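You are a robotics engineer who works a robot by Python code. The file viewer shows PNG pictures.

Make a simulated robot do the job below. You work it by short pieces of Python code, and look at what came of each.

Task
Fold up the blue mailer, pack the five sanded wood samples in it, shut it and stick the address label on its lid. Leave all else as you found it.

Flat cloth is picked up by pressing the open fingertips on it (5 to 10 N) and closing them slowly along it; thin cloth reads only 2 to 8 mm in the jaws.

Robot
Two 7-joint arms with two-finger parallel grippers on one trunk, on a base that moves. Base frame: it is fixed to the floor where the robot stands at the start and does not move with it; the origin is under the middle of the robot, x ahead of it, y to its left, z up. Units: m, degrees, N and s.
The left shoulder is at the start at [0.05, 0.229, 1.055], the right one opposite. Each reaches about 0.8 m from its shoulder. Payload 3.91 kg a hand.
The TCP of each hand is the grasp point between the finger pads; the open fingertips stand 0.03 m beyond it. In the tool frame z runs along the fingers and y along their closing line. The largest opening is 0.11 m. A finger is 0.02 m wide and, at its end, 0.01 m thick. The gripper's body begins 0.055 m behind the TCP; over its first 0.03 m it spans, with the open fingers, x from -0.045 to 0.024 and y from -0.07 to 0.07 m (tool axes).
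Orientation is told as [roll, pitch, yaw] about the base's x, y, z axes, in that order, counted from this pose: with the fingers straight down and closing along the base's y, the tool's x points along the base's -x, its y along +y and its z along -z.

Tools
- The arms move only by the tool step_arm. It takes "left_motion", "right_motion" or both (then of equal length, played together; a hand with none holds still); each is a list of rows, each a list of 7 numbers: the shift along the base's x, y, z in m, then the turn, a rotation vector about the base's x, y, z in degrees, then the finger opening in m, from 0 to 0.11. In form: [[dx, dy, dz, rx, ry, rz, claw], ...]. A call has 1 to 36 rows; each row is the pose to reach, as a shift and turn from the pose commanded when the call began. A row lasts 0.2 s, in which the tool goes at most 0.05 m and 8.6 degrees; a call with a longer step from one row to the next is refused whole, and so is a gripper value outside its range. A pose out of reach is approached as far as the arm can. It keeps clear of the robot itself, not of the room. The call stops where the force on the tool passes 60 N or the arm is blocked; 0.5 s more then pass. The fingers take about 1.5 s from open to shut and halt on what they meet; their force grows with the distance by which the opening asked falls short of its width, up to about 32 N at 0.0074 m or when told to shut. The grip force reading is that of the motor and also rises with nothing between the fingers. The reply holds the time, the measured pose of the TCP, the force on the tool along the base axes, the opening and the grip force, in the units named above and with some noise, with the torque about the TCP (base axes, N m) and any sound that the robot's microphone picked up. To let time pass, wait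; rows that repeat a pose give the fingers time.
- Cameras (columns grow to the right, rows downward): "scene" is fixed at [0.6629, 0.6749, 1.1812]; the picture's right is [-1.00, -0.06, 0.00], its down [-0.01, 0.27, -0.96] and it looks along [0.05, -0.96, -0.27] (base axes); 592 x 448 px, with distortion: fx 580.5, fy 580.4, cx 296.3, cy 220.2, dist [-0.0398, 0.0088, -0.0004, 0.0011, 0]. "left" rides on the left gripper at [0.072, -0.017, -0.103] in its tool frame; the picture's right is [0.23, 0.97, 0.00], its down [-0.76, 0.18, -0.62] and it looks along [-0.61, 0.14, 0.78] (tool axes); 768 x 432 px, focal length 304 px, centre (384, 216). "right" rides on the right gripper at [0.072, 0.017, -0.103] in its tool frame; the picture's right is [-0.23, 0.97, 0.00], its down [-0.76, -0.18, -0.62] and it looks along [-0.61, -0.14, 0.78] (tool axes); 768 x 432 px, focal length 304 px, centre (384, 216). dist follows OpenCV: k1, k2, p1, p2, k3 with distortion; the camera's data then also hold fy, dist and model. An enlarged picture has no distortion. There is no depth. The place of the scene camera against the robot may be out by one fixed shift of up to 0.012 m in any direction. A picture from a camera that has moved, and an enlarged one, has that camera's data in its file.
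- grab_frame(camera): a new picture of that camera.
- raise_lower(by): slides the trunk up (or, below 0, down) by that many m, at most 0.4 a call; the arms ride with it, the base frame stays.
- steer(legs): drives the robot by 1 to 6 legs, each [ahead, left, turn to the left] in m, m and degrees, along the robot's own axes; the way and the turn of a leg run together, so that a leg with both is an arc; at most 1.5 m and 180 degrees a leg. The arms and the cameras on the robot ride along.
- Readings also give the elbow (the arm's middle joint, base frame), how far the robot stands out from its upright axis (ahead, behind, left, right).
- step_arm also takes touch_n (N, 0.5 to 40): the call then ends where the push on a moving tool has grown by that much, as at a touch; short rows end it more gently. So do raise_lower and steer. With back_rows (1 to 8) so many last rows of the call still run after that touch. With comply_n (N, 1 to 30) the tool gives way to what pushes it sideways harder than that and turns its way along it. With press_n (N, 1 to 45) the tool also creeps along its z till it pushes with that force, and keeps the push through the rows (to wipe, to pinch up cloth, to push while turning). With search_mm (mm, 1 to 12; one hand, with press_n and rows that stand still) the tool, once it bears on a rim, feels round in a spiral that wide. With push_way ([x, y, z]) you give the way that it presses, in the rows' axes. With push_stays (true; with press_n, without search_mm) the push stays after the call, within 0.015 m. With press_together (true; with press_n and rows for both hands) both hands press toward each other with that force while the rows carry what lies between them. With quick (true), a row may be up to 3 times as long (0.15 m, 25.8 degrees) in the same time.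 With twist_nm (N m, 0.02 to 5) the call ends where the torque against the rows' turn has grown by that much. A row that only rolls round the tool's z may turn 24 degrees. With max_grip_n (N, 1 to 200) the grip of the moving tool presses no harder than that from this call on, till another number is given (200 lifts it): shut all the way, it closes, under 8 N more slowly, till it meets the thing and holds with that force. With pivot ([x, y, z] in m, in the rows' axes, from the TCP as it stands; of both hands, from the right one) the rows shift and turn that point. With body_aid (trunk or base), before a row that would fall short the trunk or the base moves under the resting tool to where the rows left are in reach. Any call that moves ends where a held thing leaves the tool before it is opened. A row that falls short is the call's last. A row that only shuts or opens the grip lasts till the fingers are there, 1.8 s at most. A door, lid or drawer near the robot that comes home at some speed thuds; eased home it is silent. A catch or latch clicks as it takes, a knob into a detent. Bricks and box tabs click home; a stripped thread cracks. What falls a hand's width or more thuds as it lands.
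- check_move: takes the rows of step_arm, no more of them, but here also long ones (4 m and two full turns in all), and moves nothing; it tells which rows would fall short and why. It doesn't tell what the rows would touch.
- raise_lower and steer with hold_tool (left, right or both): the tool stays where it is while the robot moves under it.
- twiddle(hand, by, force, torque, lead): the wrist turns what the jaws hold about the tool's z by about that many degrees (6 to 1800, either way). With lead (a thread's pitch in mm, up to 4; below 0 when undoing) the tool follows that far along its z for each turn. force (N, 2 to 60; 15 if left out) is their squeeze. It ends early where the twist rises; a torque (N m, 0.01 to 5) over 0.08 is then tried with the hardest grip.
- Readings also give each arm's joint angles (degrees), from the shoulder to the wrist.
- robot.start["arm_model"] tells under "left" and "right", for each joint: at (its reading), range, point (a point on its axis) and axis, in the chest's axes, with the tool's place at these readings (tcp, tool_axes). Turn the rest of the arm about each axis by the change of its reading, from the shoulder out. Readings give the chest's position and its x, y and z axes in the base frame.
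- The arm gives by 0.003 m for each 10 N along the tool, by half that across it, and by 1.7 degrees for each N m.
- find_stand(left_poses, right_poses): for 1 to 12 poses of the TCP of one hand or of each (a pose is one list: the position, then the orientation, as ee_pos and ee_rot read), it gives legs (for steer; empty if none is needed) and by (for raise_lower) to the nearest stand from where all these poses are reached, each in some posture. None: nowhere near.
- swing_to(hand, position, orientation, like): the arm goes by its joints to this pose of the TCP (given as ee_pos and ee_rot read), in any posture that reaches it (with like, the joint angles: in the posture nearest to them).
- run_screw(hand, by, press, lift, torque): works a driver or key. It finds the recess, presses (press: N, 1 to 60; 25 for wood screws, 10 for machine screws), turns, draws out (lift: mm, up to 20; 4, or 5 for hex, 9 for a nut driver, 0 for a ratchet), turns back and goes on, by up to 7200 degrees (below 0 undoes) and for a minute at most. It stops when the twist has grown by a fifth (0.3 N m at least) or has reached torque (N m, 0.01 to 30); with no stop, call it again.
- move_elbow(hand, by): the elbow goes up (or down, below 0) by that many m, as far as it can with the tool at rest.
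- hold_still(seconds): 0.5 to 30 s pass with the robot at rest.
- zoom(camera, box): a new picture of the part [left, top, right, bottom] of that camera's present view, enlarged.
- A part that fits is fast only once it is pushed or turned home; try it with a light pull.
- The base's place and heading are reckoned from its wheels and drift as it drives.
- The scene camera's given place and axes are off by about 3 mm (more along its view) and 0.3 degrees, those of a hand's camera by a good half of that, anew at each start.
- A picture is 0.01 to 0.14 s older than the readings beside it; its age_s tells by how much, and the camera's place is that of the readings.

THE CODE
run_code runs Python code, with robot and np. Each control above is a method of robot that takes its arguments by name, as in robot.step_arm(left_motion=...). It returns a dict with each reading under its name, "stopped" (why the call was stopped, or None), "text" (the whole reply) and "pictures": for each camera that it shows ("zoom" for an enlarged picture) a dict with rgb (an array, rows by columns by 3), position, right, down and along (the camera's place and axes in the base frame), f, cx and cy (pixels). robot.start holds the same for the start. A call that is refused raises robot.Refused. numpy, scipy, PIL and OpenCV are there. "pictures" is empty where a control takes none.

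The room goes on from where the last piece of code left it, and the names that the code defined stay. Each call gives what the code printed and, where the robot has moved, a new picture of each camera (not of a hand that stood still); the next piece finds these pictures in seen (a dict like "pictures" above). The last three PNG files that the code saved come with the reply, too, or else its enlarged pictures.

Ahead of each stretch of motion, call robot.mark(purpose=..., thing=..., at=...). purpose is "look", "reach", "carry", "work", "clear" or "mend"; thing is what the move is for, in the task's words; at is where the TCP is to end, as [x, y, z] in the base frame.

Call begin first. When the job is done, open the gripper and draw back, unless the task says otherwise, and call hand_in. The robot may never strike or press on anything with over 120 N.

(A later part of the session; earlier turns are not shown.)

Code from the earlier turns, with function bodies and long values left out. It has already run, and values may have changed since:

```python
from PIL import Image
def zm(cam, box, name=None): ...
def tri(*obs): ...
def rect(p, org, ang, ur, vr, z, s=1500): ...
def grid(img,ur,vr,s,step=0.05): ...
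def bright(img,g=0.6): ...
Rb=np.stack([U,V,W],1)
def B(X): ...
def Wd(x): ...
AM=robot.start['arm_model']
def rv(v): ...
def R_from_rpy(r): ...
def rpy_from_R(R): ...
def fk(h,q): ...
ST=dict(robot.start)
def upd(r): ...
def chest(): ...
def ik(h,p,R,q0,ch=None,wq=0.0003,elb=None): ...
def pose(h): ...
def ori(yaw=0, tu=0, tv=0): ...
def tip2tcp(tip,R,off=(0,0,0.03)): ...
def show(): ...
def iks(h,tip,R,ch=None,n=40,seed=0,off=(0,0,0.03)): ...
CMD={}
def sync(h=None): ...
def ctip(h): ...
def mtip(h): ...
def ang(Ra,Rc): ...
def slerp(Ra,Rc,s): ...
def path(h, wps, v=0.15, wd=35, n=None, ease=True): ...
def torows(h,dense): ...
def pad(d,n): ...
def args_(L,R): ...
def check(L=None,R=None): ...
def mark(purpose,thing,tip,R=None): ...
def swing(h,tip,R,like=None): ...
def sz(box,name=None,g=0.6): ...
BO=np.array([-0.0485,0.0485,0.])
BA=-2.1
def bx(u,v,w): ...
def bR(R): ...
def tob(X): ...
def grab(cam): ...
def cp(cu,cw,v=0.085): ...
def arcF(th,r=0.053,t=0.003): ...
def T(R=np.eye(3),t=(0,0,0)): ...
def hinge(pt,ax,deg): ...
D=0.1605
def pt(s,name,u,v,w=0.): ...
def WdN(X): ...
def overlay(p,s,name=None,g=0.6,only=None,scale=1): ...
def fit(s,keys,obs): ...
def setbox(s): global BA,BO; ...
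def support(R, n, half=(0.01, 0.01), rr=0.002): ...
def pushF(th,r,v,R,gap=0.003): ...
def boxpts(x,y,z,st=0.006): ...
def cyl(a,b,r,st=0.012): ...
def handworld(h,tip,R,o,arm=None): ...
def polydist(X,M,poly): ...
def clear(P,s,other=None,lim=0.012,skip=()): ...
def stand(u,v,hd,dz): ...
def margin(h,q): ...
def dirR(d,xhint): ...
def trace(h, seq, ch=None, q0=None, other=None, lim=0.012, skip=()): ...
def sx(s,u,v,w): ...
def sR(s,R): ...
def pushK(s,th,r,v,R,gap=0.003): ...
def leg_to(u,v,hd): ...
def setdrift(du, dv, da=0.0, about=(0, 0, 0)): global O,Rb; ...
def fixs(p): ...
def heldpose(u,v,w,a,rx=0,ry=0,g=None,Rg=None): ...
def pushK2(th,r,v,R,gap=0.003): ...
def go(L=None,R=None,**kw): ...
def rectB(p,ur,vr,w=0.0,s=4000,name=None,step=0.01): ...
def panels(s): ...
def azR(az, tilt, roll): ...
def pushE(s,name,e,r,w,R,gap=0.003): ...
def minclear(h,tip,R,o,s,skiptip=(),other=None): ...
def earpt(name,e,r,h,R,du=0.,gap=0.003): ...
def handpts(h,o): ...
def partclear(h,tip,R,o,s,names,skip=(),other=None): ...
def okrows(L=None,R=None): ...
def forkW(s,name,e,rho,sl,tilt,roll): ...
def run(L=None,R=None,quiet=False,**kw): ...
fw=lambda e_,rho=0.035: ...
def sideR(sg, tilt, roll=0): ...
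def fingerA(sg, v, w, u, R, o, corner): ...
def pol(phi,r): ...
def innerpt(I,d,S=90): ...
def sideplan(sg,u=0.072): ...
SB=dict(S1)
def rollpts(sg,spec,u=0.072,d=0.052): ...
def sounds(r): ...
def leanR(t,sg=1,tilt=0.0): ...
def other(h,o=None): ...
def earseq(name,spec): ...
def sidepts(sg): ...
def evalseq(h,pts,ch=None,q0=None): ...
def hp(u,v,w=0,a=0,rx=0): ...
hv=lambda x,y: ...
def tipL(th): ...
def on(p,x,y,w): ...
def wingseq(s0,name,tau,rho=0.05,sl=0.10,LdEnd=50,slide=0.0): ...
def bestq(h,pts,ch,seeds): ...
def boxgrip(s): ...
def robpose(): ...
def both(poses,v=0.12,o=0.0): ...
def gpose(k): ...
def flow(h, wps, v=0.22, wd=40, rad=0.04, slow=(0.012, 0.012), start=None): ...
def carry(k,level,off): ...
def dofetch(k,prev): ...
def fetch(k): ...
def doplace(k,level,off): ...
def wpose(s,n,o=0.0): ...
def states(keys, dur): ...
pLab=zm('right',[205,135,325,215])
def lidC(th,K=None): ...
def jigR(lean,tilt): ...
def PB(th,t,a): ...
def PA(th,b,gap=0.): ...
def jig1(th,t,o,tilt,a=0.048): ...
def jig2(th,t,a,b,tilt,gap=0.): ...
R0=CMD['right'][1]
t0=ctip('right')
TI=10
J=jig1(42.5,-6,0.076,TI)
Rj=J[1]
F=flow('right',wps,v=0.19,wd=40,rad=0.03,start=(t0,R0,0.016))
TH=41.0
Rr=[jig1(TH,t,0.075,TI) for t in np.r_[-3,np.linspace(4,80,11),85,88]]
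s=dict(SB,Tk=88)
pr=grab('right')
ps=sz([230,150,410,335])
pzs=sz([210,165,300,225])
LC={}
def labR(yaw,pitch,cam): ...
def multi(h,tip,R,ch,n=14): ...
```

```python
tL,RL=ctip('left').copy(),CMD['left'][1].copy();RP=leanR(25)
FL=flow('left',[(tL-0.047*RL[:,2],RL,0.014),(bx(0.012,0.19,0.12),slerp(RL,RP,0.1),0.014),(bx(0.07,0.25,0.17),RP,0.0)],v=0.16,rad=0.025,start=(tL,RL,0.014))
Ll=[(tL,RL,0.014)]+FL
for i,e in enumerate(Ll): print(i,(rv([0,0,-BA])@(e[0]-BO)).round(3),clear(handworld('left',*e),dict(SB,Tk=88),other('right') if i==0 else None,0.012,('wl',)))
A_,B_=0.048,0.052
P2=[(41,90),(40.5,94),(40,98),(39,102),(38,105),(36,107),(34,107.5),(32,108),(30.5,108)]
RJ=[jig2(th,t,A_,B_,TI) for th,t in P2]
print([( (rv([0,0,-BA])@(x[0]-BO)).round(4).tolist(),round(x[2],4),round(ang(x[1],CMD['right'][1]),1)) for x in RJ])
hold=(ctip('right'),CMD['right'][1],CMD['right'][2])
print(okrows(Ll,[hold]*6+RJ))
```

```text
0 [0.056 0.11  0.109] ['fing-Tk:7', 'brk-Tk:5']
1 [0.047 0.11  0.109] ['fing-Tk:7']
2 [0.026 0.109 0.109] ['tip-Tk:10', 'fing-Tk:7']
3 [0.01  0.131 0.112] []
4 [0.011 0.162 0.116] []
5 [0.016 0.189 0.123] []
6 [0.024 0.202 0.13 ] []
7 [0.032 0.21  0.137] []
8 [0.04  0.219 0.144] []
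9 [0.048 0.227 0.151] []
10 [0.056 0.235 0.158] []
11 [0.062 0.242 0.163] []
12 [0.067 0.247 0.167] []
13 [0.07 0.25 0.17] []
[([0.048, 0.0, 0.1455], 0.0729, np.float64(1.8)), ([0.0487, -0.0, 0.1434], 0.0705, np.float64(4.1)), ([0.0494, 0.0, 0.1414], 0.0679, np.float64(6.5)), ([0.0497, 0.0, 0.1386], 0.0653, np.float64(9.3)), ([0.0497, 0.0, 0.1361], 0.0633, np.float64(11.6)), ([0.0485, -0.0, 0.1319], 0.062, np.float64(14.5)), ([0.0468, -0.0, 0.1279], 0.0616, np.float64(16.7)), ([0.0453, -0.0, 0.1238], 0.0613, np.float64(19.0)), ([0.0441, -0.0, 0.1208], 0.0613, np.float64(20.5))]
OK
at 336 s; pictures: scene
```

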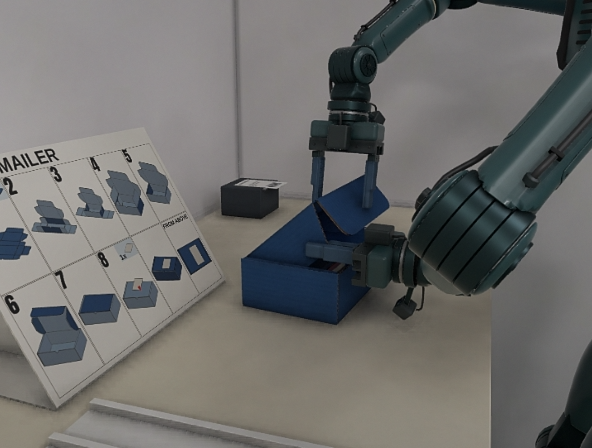

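```python
FL=flow('left',[(tL-0.055*RL[:,2],RL,0.014),(bx(0.004,0.19,0.12),slerp(RL,RP,0.1),0.014),(bx(0.07,0.25,0.17),RP,0.0)],v=0.16,rad=0.015,start=(tL,RL,0.014))
Ll=[(tL,RL,0.014)]+FL
P2=[(40.7,92.3,.0715),(40,98,.068),(39,103.3,.0645),(37.5,108,.061),(35.5,108,.061),(33.5,108,.061),(31.5,108,.061),(30.5,108,.061)]
RJ=[(*jig2(th,t,A_,B_,TI)[:2],o) for th,t,o in P2]
mark('work','blue mailer: tuck flap',*RJ[-1][:2])
r=go(Ll,[hold]*7+RJ);show();print(sounds(r))
s=dict(SB,Tk=108,Ld=59.5,wl=88)
pl=grab('left');overlay(pl,s,'a.png',scale=2)
pr=grab('right');overlay(pr,s,'b.png',scale=2)
ps=sz([230,170,410,335]);overlay(ps,s,'c.png',scale=2)
```

```text
left tip [0.2005 0.4389 0.1683] z [ 0.423 -0.052 -0.905] x [-0.898  0.107 -0.426] open 0.0 gf 24.9 F [ 0.4 -0.2 -0.6] elbow [-0.044  0.704  0.405] q [71.6, 60.2, -85.7, 115.8, 54.7, -70.2, 61.4]
right tip [0.1415 0.1952 0.1222] z [ 0.362  0.134 -0.922] x [-0.06  -0.984 -0.167] open 0.0607 gf 0.0 F [-0.8  1.5  1.8] elbow [ 0.004 -0.069  0.502] q [100.5, 11.6, -127.3, 103.5, 65.0, -45.5, 14.1]
stopped None chest [-0.315  0.248  0.458] clock 339.4
[]
at 339 s; pictures: scene, right, left, a.png, b.png, c.png
```

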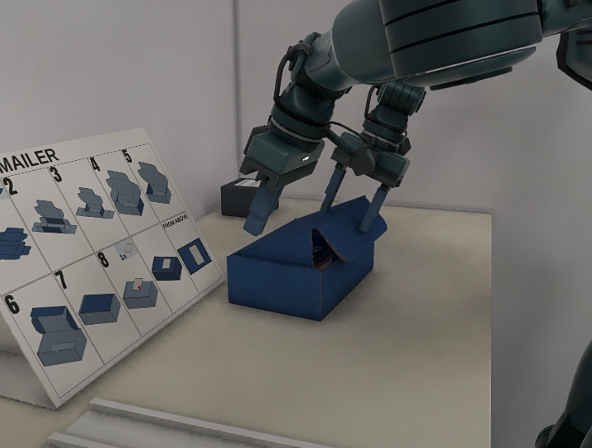

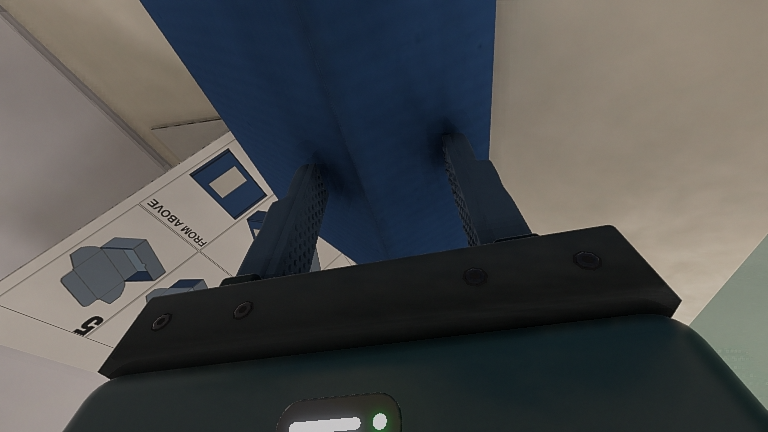

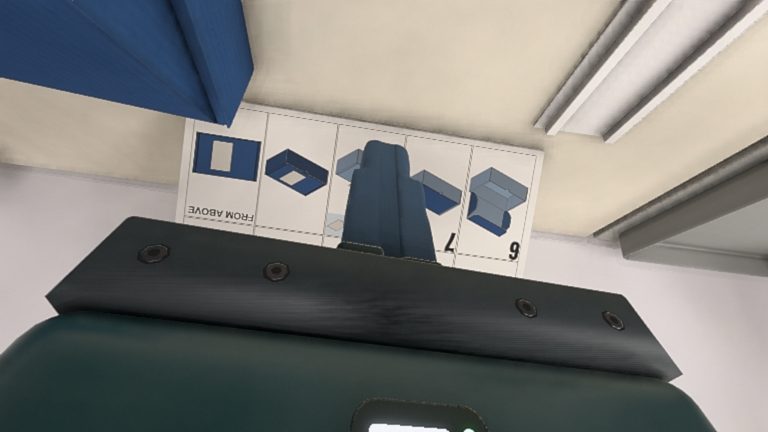

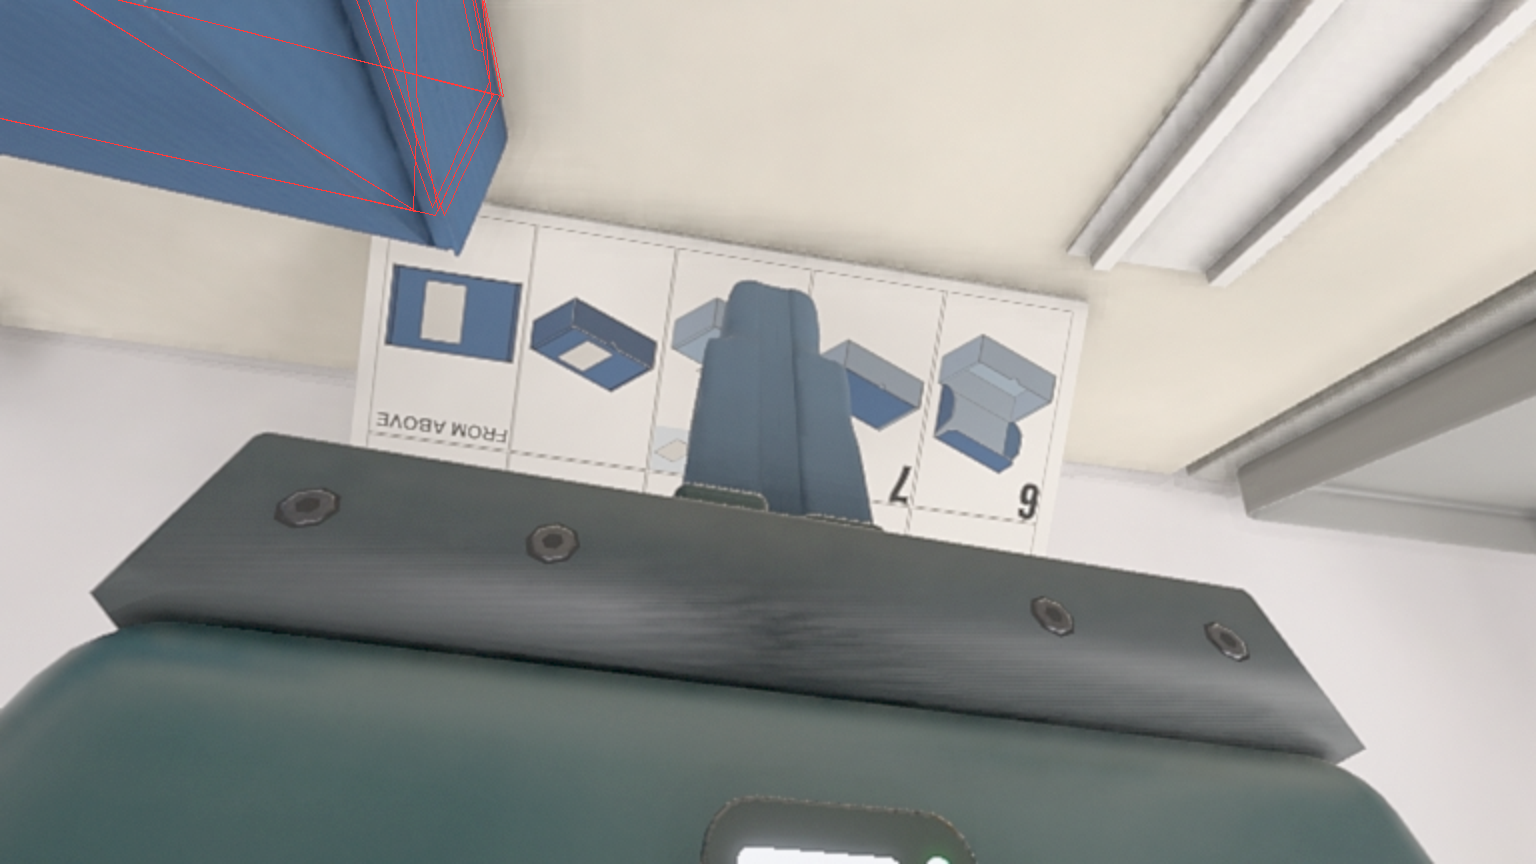

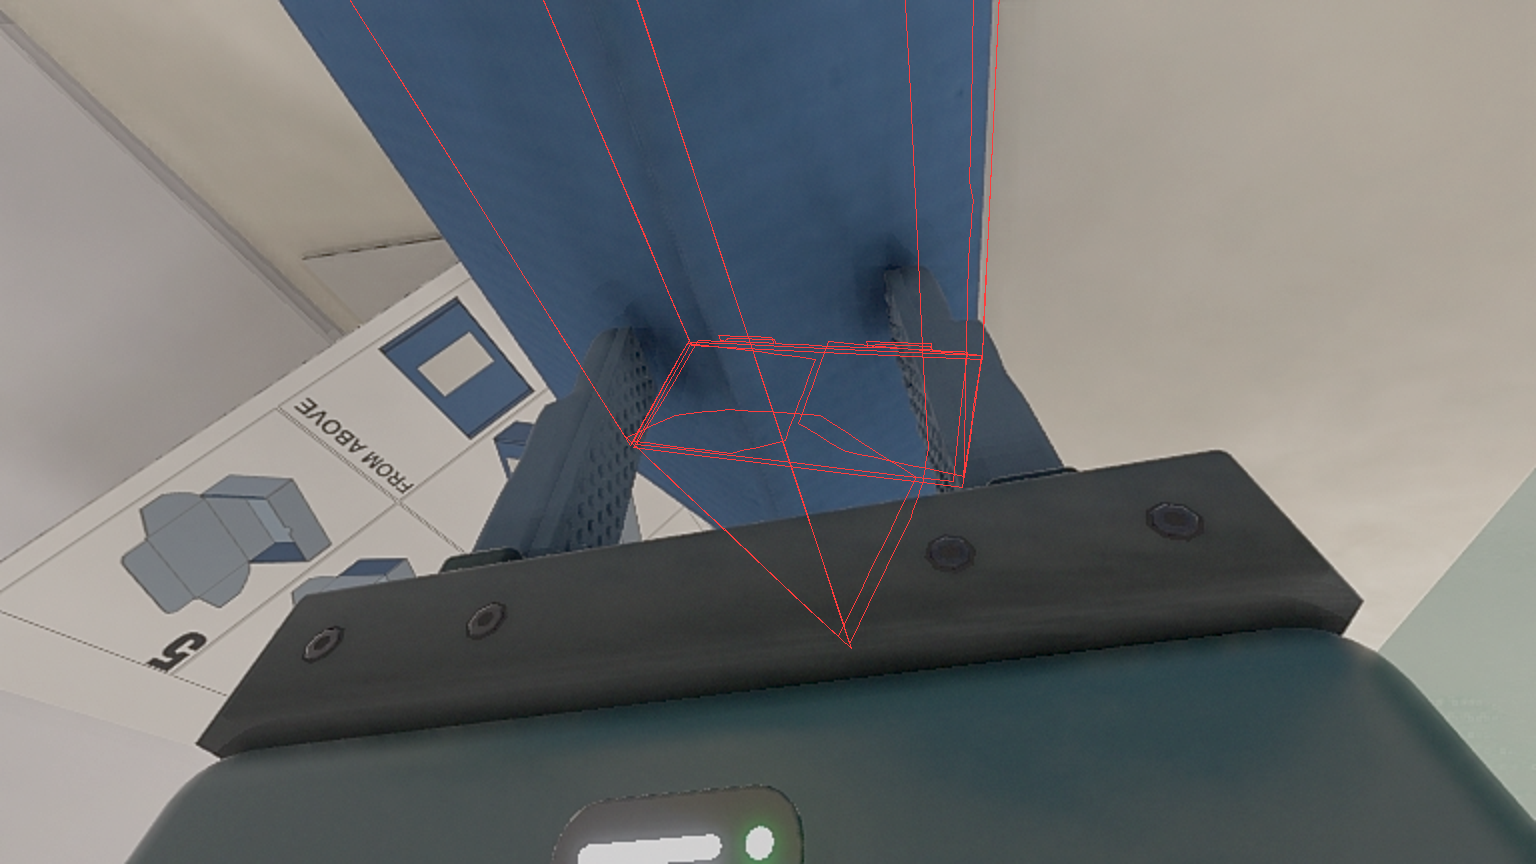

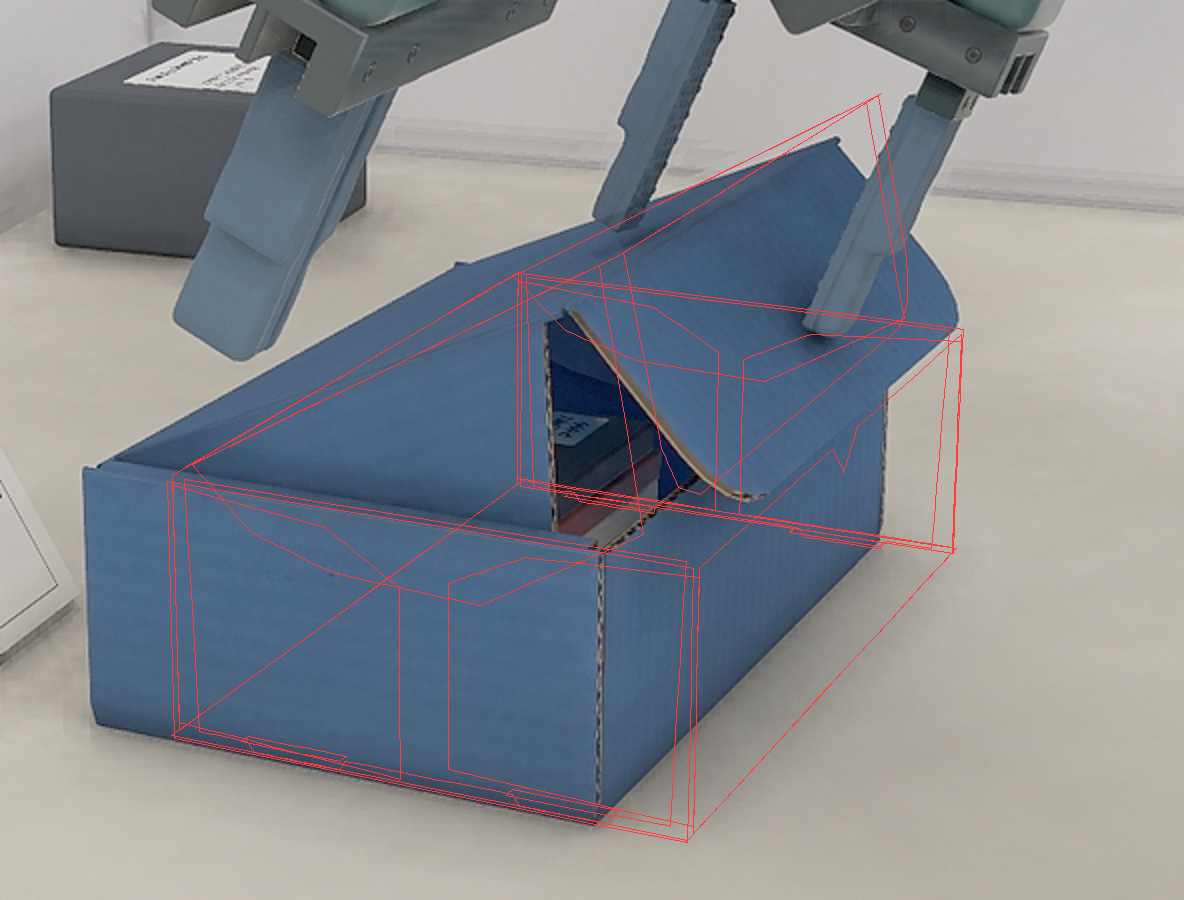

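```python
def obs_scene(ps):
    return [(ps,('Sl',0.0005,0.2025,-0.003),hv(598,548)),(ps,('Sl',D,0.2025,-0.003),hv(83,469)),(ps,('Sl',0.0005,0.1235,-0.003),hv(596,819)),(ps,('Sl',D,0.1235,-0.003),hv(92,716)),(ps,('Sr',0.0005,-0.1235,-0.003),hv(882,537)),(ps,('Ld',0.393,-0.111,-0.003),hv(837,138)),(ps,('Tk',0.394,0.107,-0.003),hv(573,310)),(ps,('Tk',0.466,0.088,-0.003),hv(768,495))]
s=fit(dict(SB,u=SB['u']+0.029,Ld=65,Tk=70,wl=88),['u','v','a','Ld','Tk'],obs_scene(ps)+[(pl,('Sl',D,0.2025,-0.003),hv(461,253)),(pl,('Sl',D,0.1235,-0.003),hv(507,137))])
overlay(ps,s,'c.png',scale=2);overlay(pl,s,'a.png',scale=2);overlay(pr,s,'b.png',scale=2)
SB.update(s);setbox(SB)
def tobox(x): return rv([0,0,-BA])@(np.array(x)-BO)
pR,RR=pose('right');y=RR[:,1]*np.sign(RR[:,1]@(rv([0,0,BA])@[1,0,0]));o=ST['right_opening']
Ap,Bp_=tobox(mtip('right')+y*o/2),tobox(mtip('right')-y*o/2);C=lidC(90-SB['Ld']);print(Ap,Bp_,C,np.linalg.norm(Ap[[0,2]]-C),np.linalg.norm(Bp_[[0,2]]-C))
```

```text
{'u': 0.1252, 'v': 0.1937, 'a': -7.3052, 'Ld': 67.5375, 'Tk': 69.157} res mm [ 0.4  1.2  1.4 -0.4  0.   1.4  1.4  1.7  1.2 -0.1 -1.5 -0.7  1.3 -0.4
  0.7  0.9 -1.7  3.1  1.   2.9]
[0.0444 0.0037 0.1328] [-0.0125  0.0035  0.1117] [0.0182 0.1358] 0.026384925049680586 0.03907124745166063
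at 339 s; pictures: c.png, a.png, b.png
```

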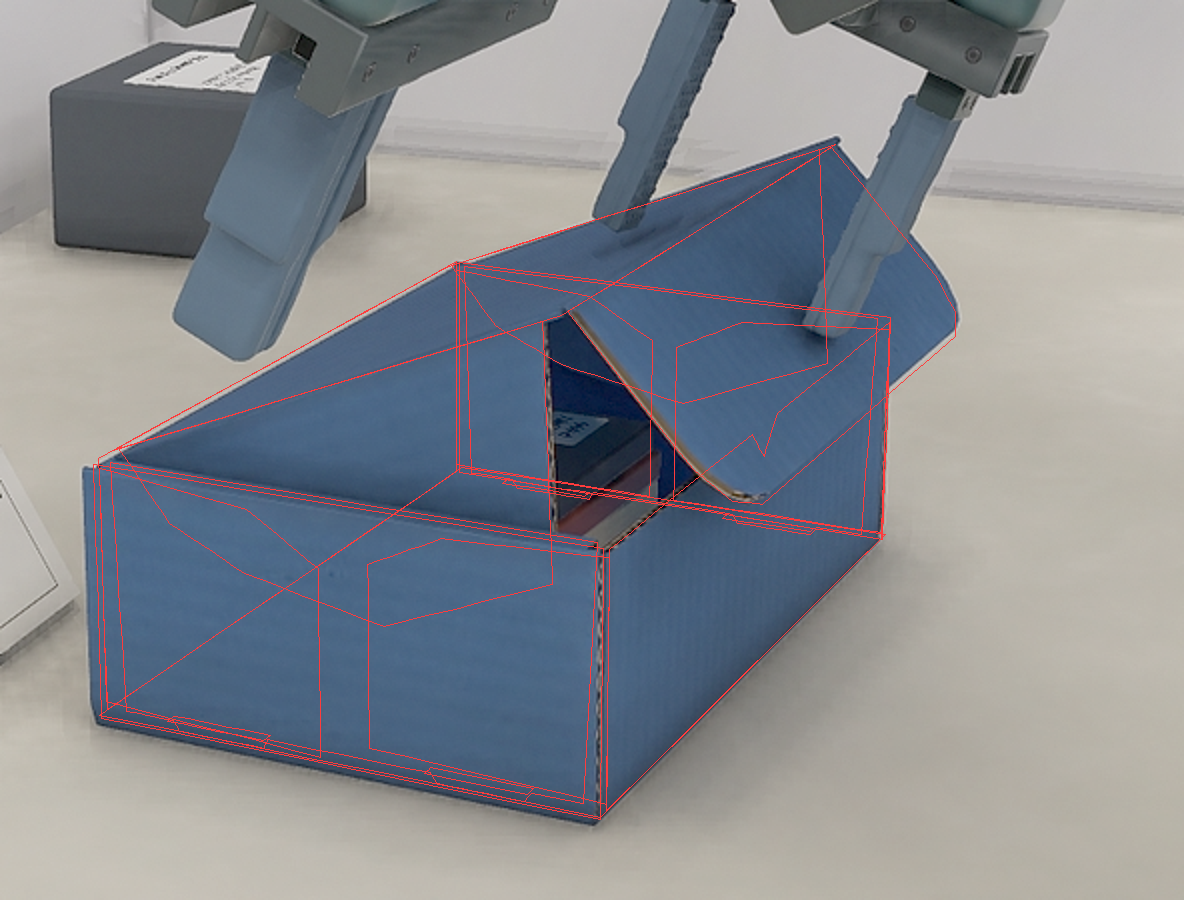

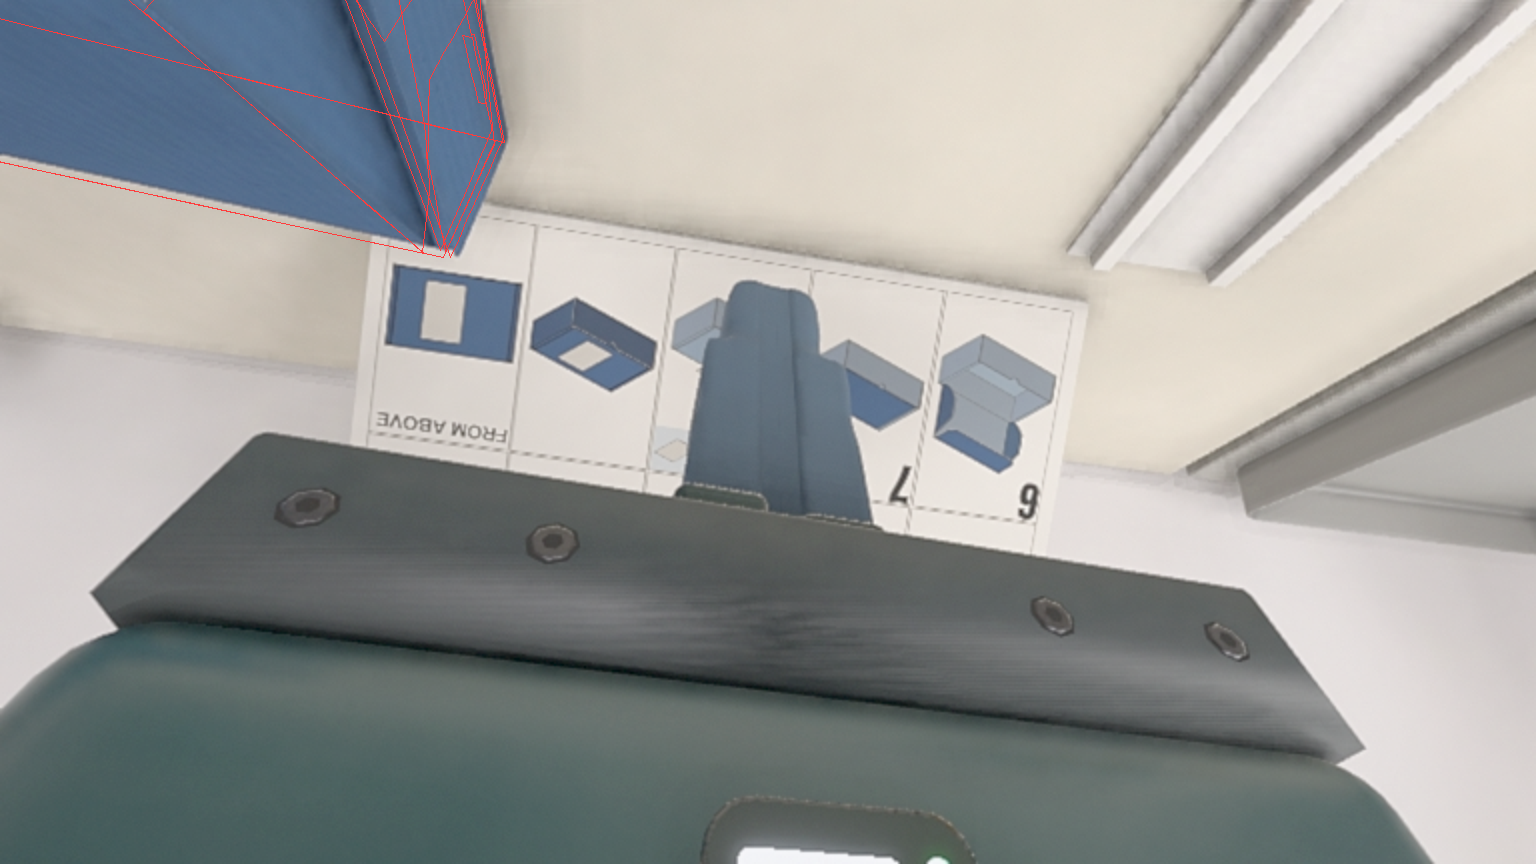

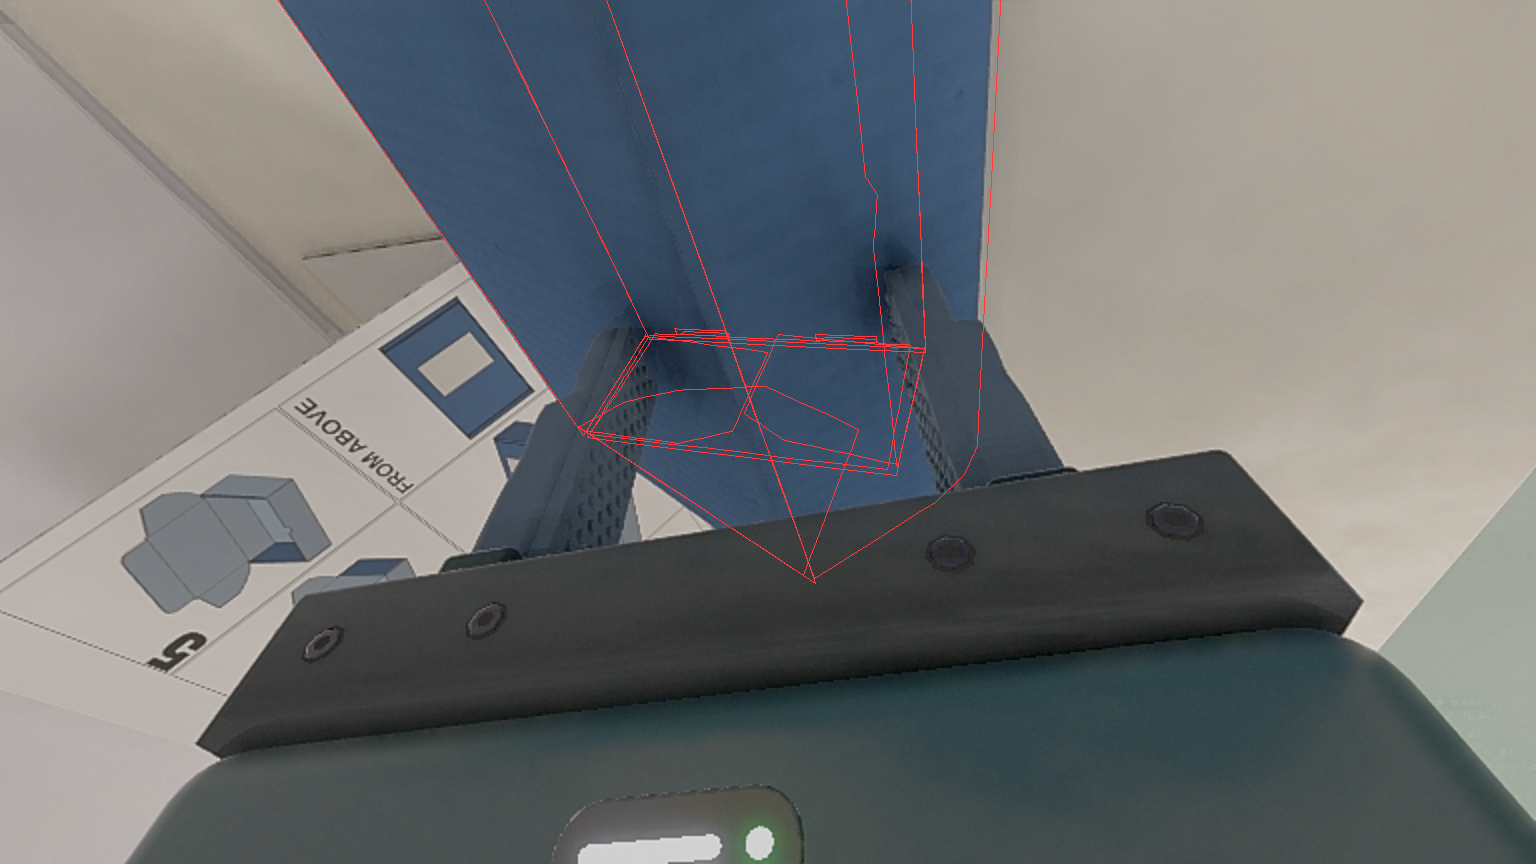

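```python
pg=zm('left',[175,110,365,235]);im=Image.fromarray(bright(pg['rgb'],0.9)).rotate(180).resize((1536,864),Image.BICUBIC);im.save('a.png')
pg2=zm('right',[165,135,285,235]);Image.fromarray(bright(pg2['rgb'],0.7)).resize((1536,864),Image.BICUBIC).save('b.png')
pg3=sz([120,215,230,300]);Image.fromarray(bright(pg3['rgb'],0.7)).resize((1184,900),Image.BICUBIC).save('c.png')
```

```text
at 339 s; pictures: a.png, b.png, c.png
```

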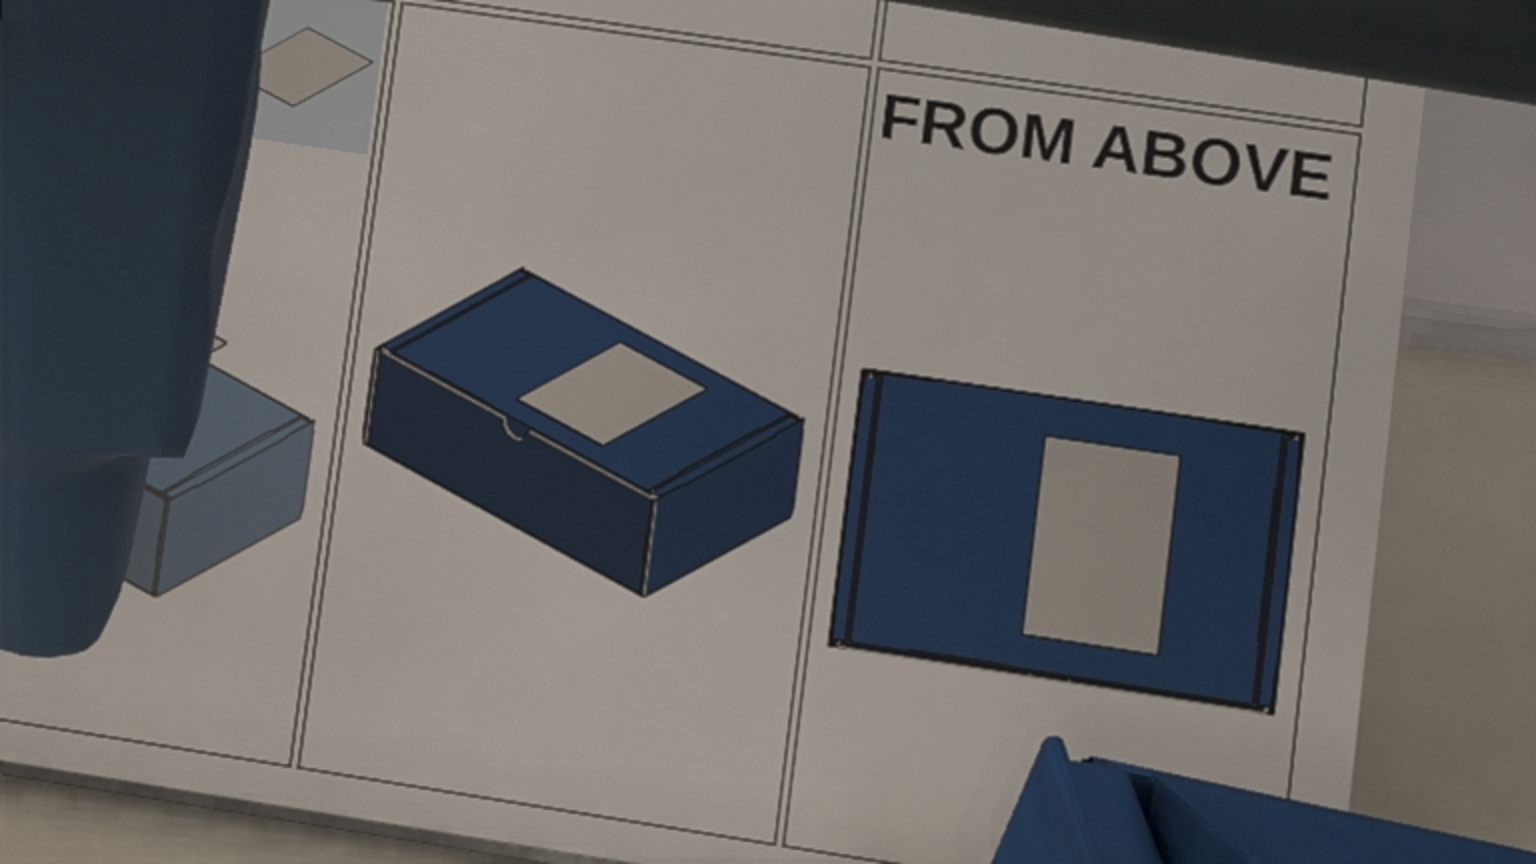

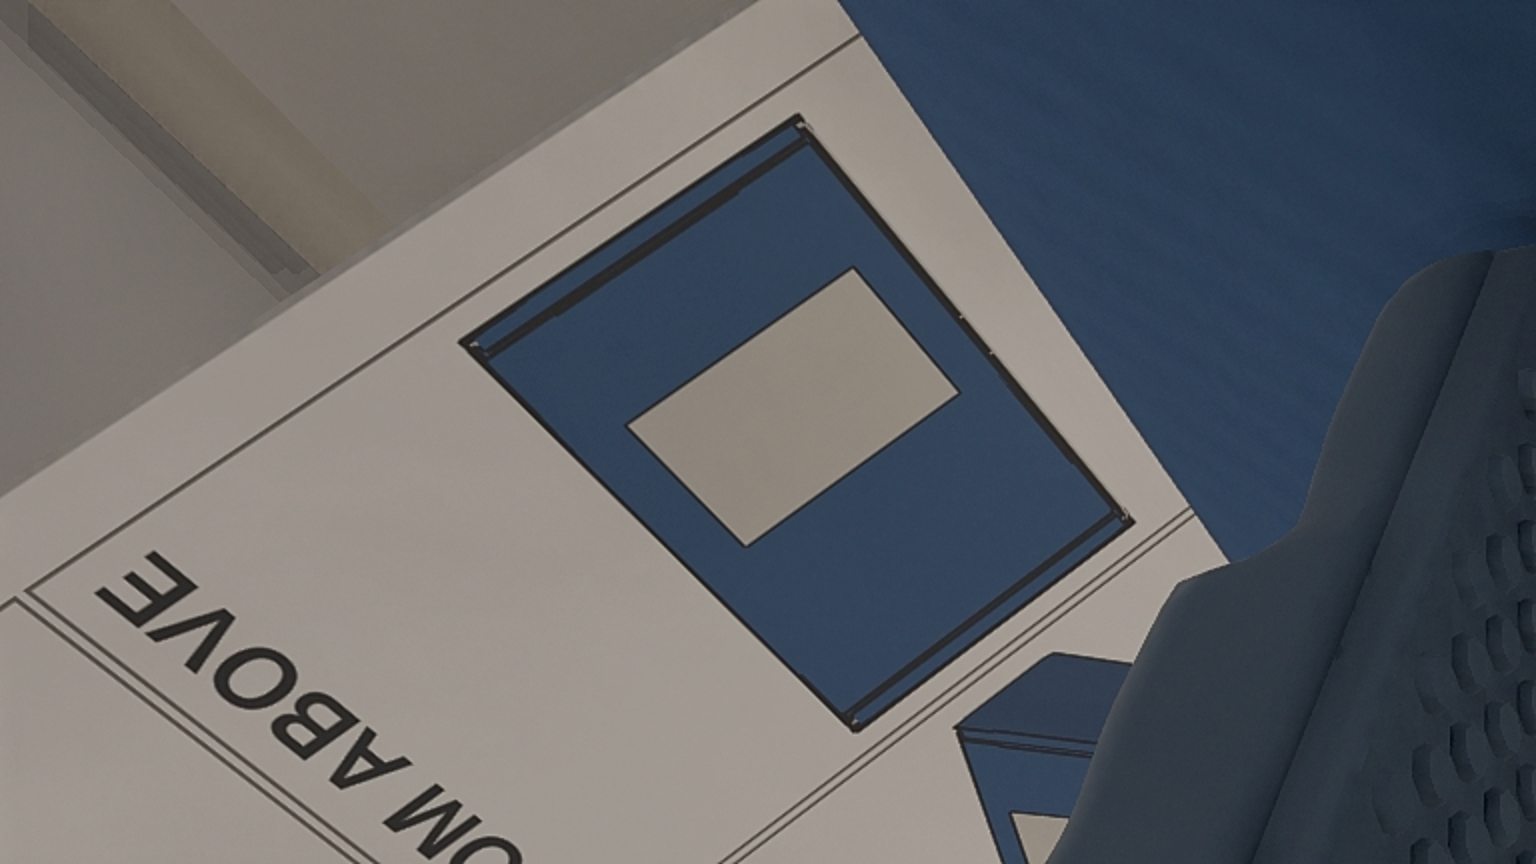

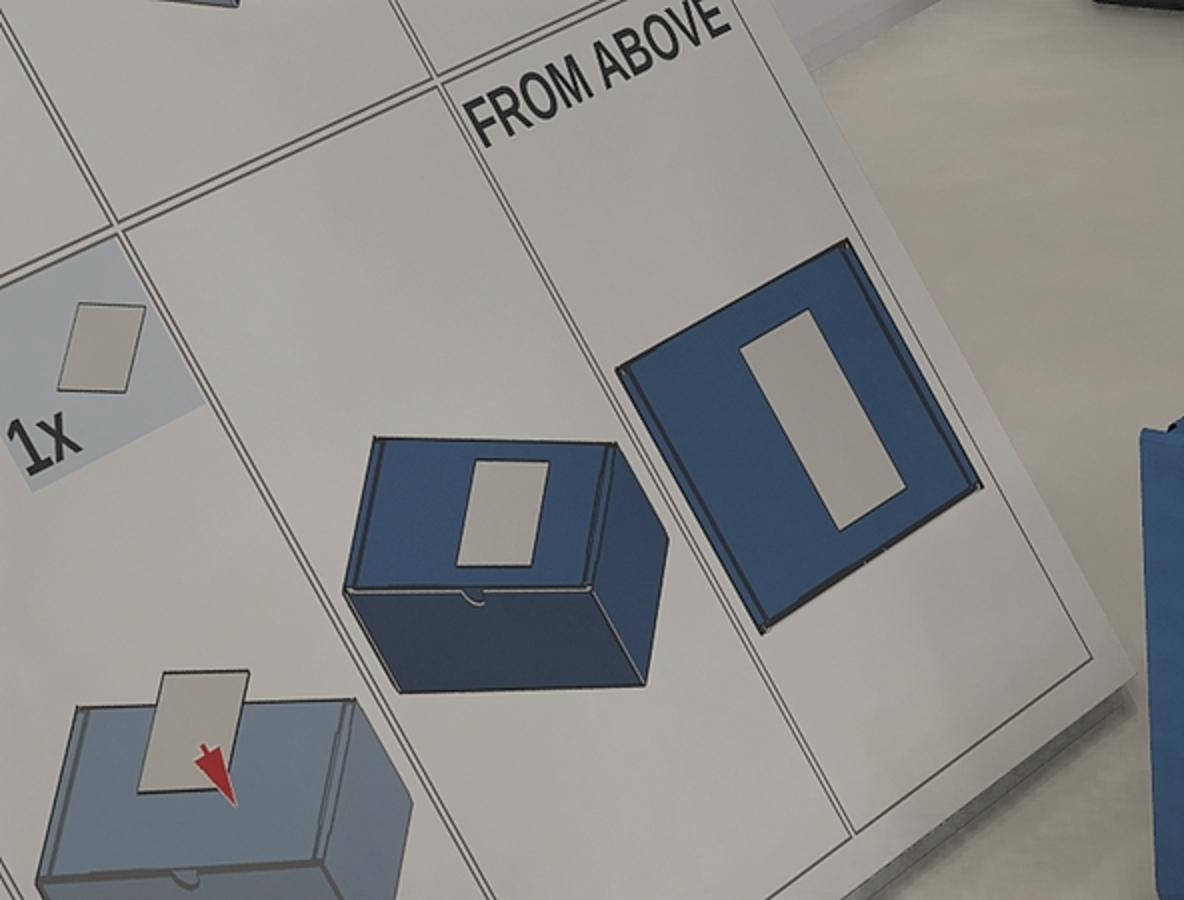

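```python
RH=bR(ori(-90,0,-8));othR=other('right')
tH=bx(0.085,0.1265,0.092)
Ll=flow('left',[(bx(0.085,0.17,0.125),slerp(CMD['left'][1],RH,0.85),0.075),(tH,RH,0.075)],v=0.16)
trace('left',[(str(i),*e,SB) for i,e in enumerate(Ll) if i%3==2 or i==len(Ll)-1]+[('down',bx(0.085,0.1265,0.079),RH,0.075,dict(SB,Ld=58))],other=othR,lim=0.012)
mark('mend','blue mailer: hold the tray',bx(0.085,0.1265,0.079),RH)
r=go(Ll);show()
pl=grab('left');overlay(pl,SB,'a.png',scale=2)
```

```text
2 q [ 73  58 -87 111  61 -67  41] m32  elb [-0.03  0.7   0.41] 
5 q [ 74  52 -88 102  71 -66  12] m41  elb [-0.01  0.67  0.4 ] 
8 q [ 74  44 -88  91  79 -68 -16] m46  elb [0.01 0.64 0.39] 
11 q [ 74  33 -90  79  83 -72 -39] m43  elb [0.04 0.59 0.38] 
13 q [ 73  29 -90  76  83 -72 -44] m42  elb [0.05 0.57 0.38] tip-Ld:6 tip-wl:1 fing-Ld:10 fing-wl:6
down q [ 72  28 -91  74  83 -71 -44] m44  elb [0.04 0.56 0.37] tip-Ld:8 tip-eFl:8 tip-eKl:5 tip-wl:0 tip-Sl:1 tip-Il:2 fing-Ld:9 fing-wl:4 brk-wl:9 body-Ld:6 body-Tk:9 body-wl:10
[sync left, off by [ 0.0021 -0.0007 -0.0032]]
left tip [0.2277 0.3074 0.0888] z [-0.019 -0.145 -0.989] x [ 0.126  0.981 -0.146] open 0.0777 gf 0.0 F [0.6 1.3 0.1] elbow [0.049 0.564 0.379] q [74.3, 28.5, -92.6, 74.7, 85.1, -70.7, -44.0]
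right tip [0.1413 0.1946 0.122 ] z [ 0.361  0.134 -0.923] x [-0.06  -0.984 -0.167] open 0.0608 gf 0.0 F [-0.4 -1.2  0.8] elbow [-0.001 -0.069  0.503] q [100.8, 11.8, -127.2, 103.6, 65.4, -45.6, 13.8]
stopped None chest [-0.316  0.249  0.457] clock 342.7
at 343 s; pictures: scene, left, a.png
```

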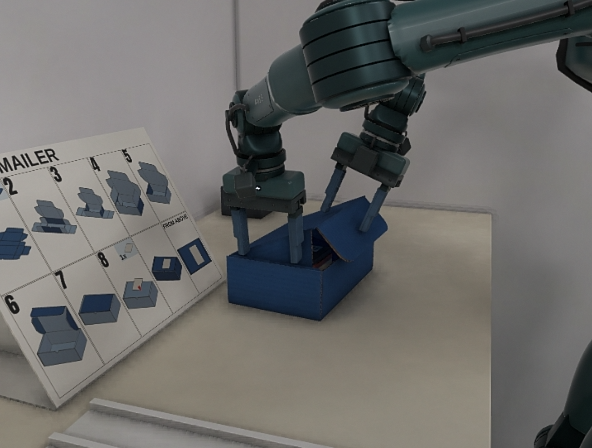

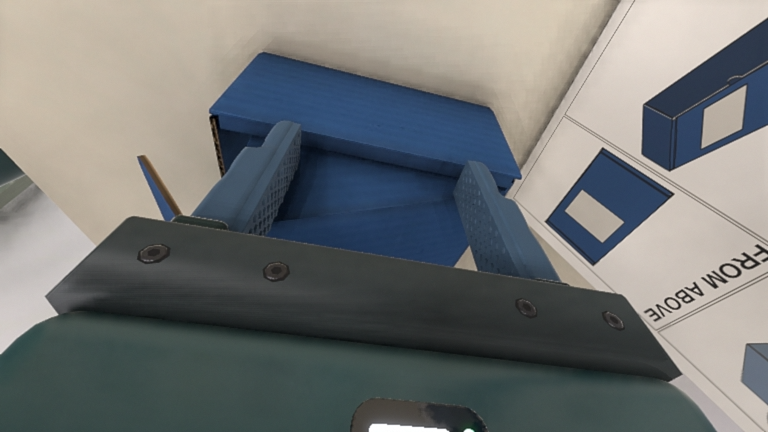

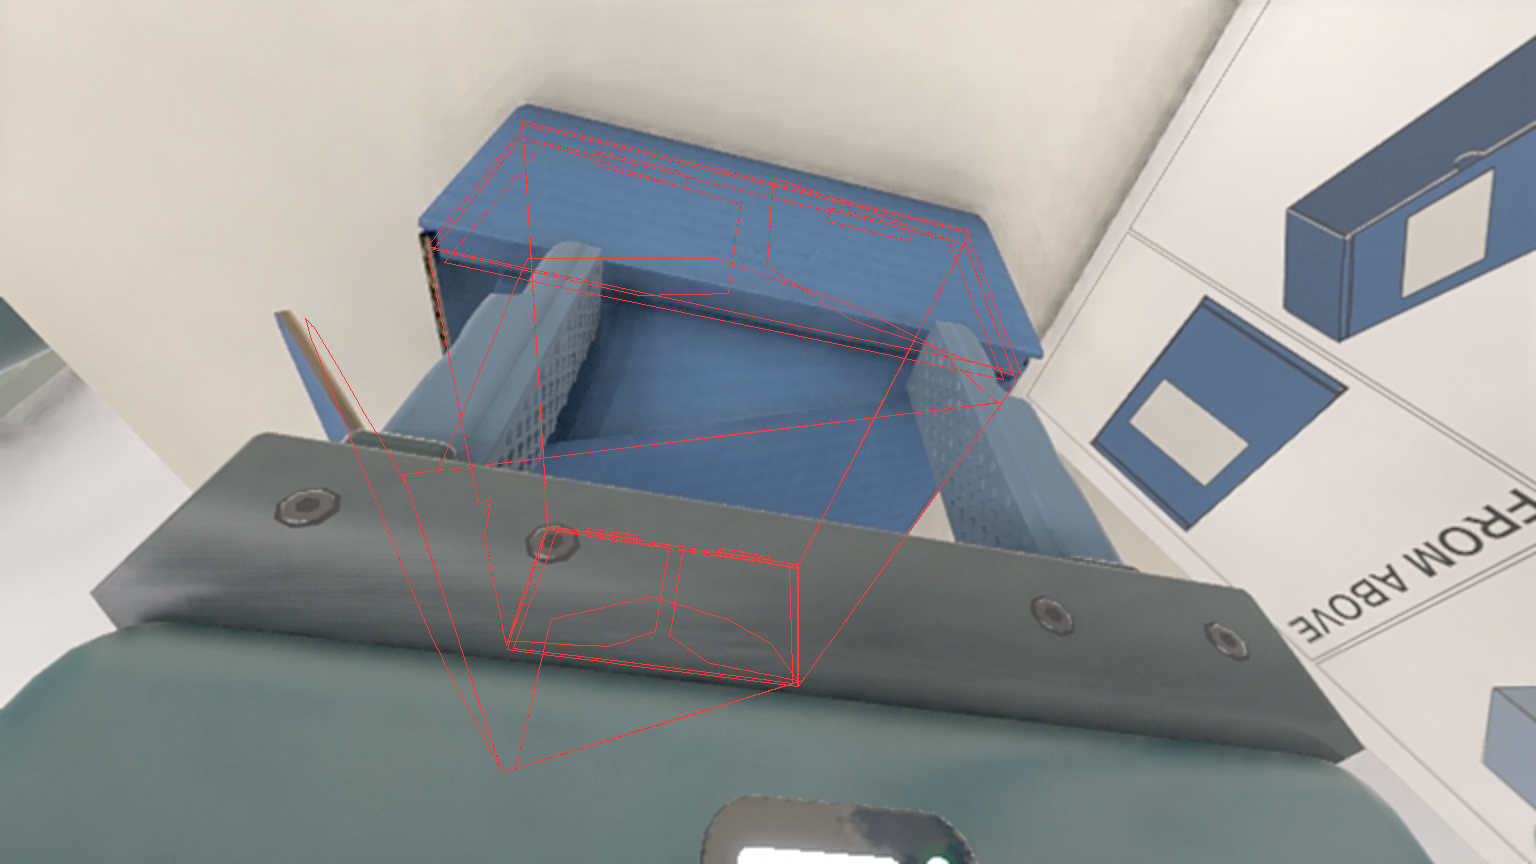

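```python
ob=[(pl,('Sl',0.0005,0.2025,-0.003),hv(419,222)),(pl,('Sl',D,0.2025,-0.003),hv(1043,355)),(pl,('Sl',0.0005,0.1235,-0.003),hv(521,106)),(pl,('Sl',D,0.1235,-0.003),hv(984,218))]
s1=fit(SB,['u','v','a','w'],ob);s2=fit(SB,['u','v','a'],ob)
ps=sz([220,190,400,335]);overlay(ps,s2,'c.png',scale=2);overlay(pl,s2,'a.png',scale=2)
print(tobox(mtip('left')))
```

```text
{'u': 0.1271, 'v': 0.1984, 'a': -6.9861, 'w': 0.0039} res mm [-0.4  0.8  0.1  0.7  0.8 -0.7 -0.6 -0.8]
{'u': 0.1269, 'v': 0.1972, 'a': -6.9484} res mm [ 1.6  0.2 -1.8 -0.7  2.1 -0.6 -2.1 -1.5]
[0.0872 0.1258 0.0888]
at 343 s; pictures: c.png, a.png
```

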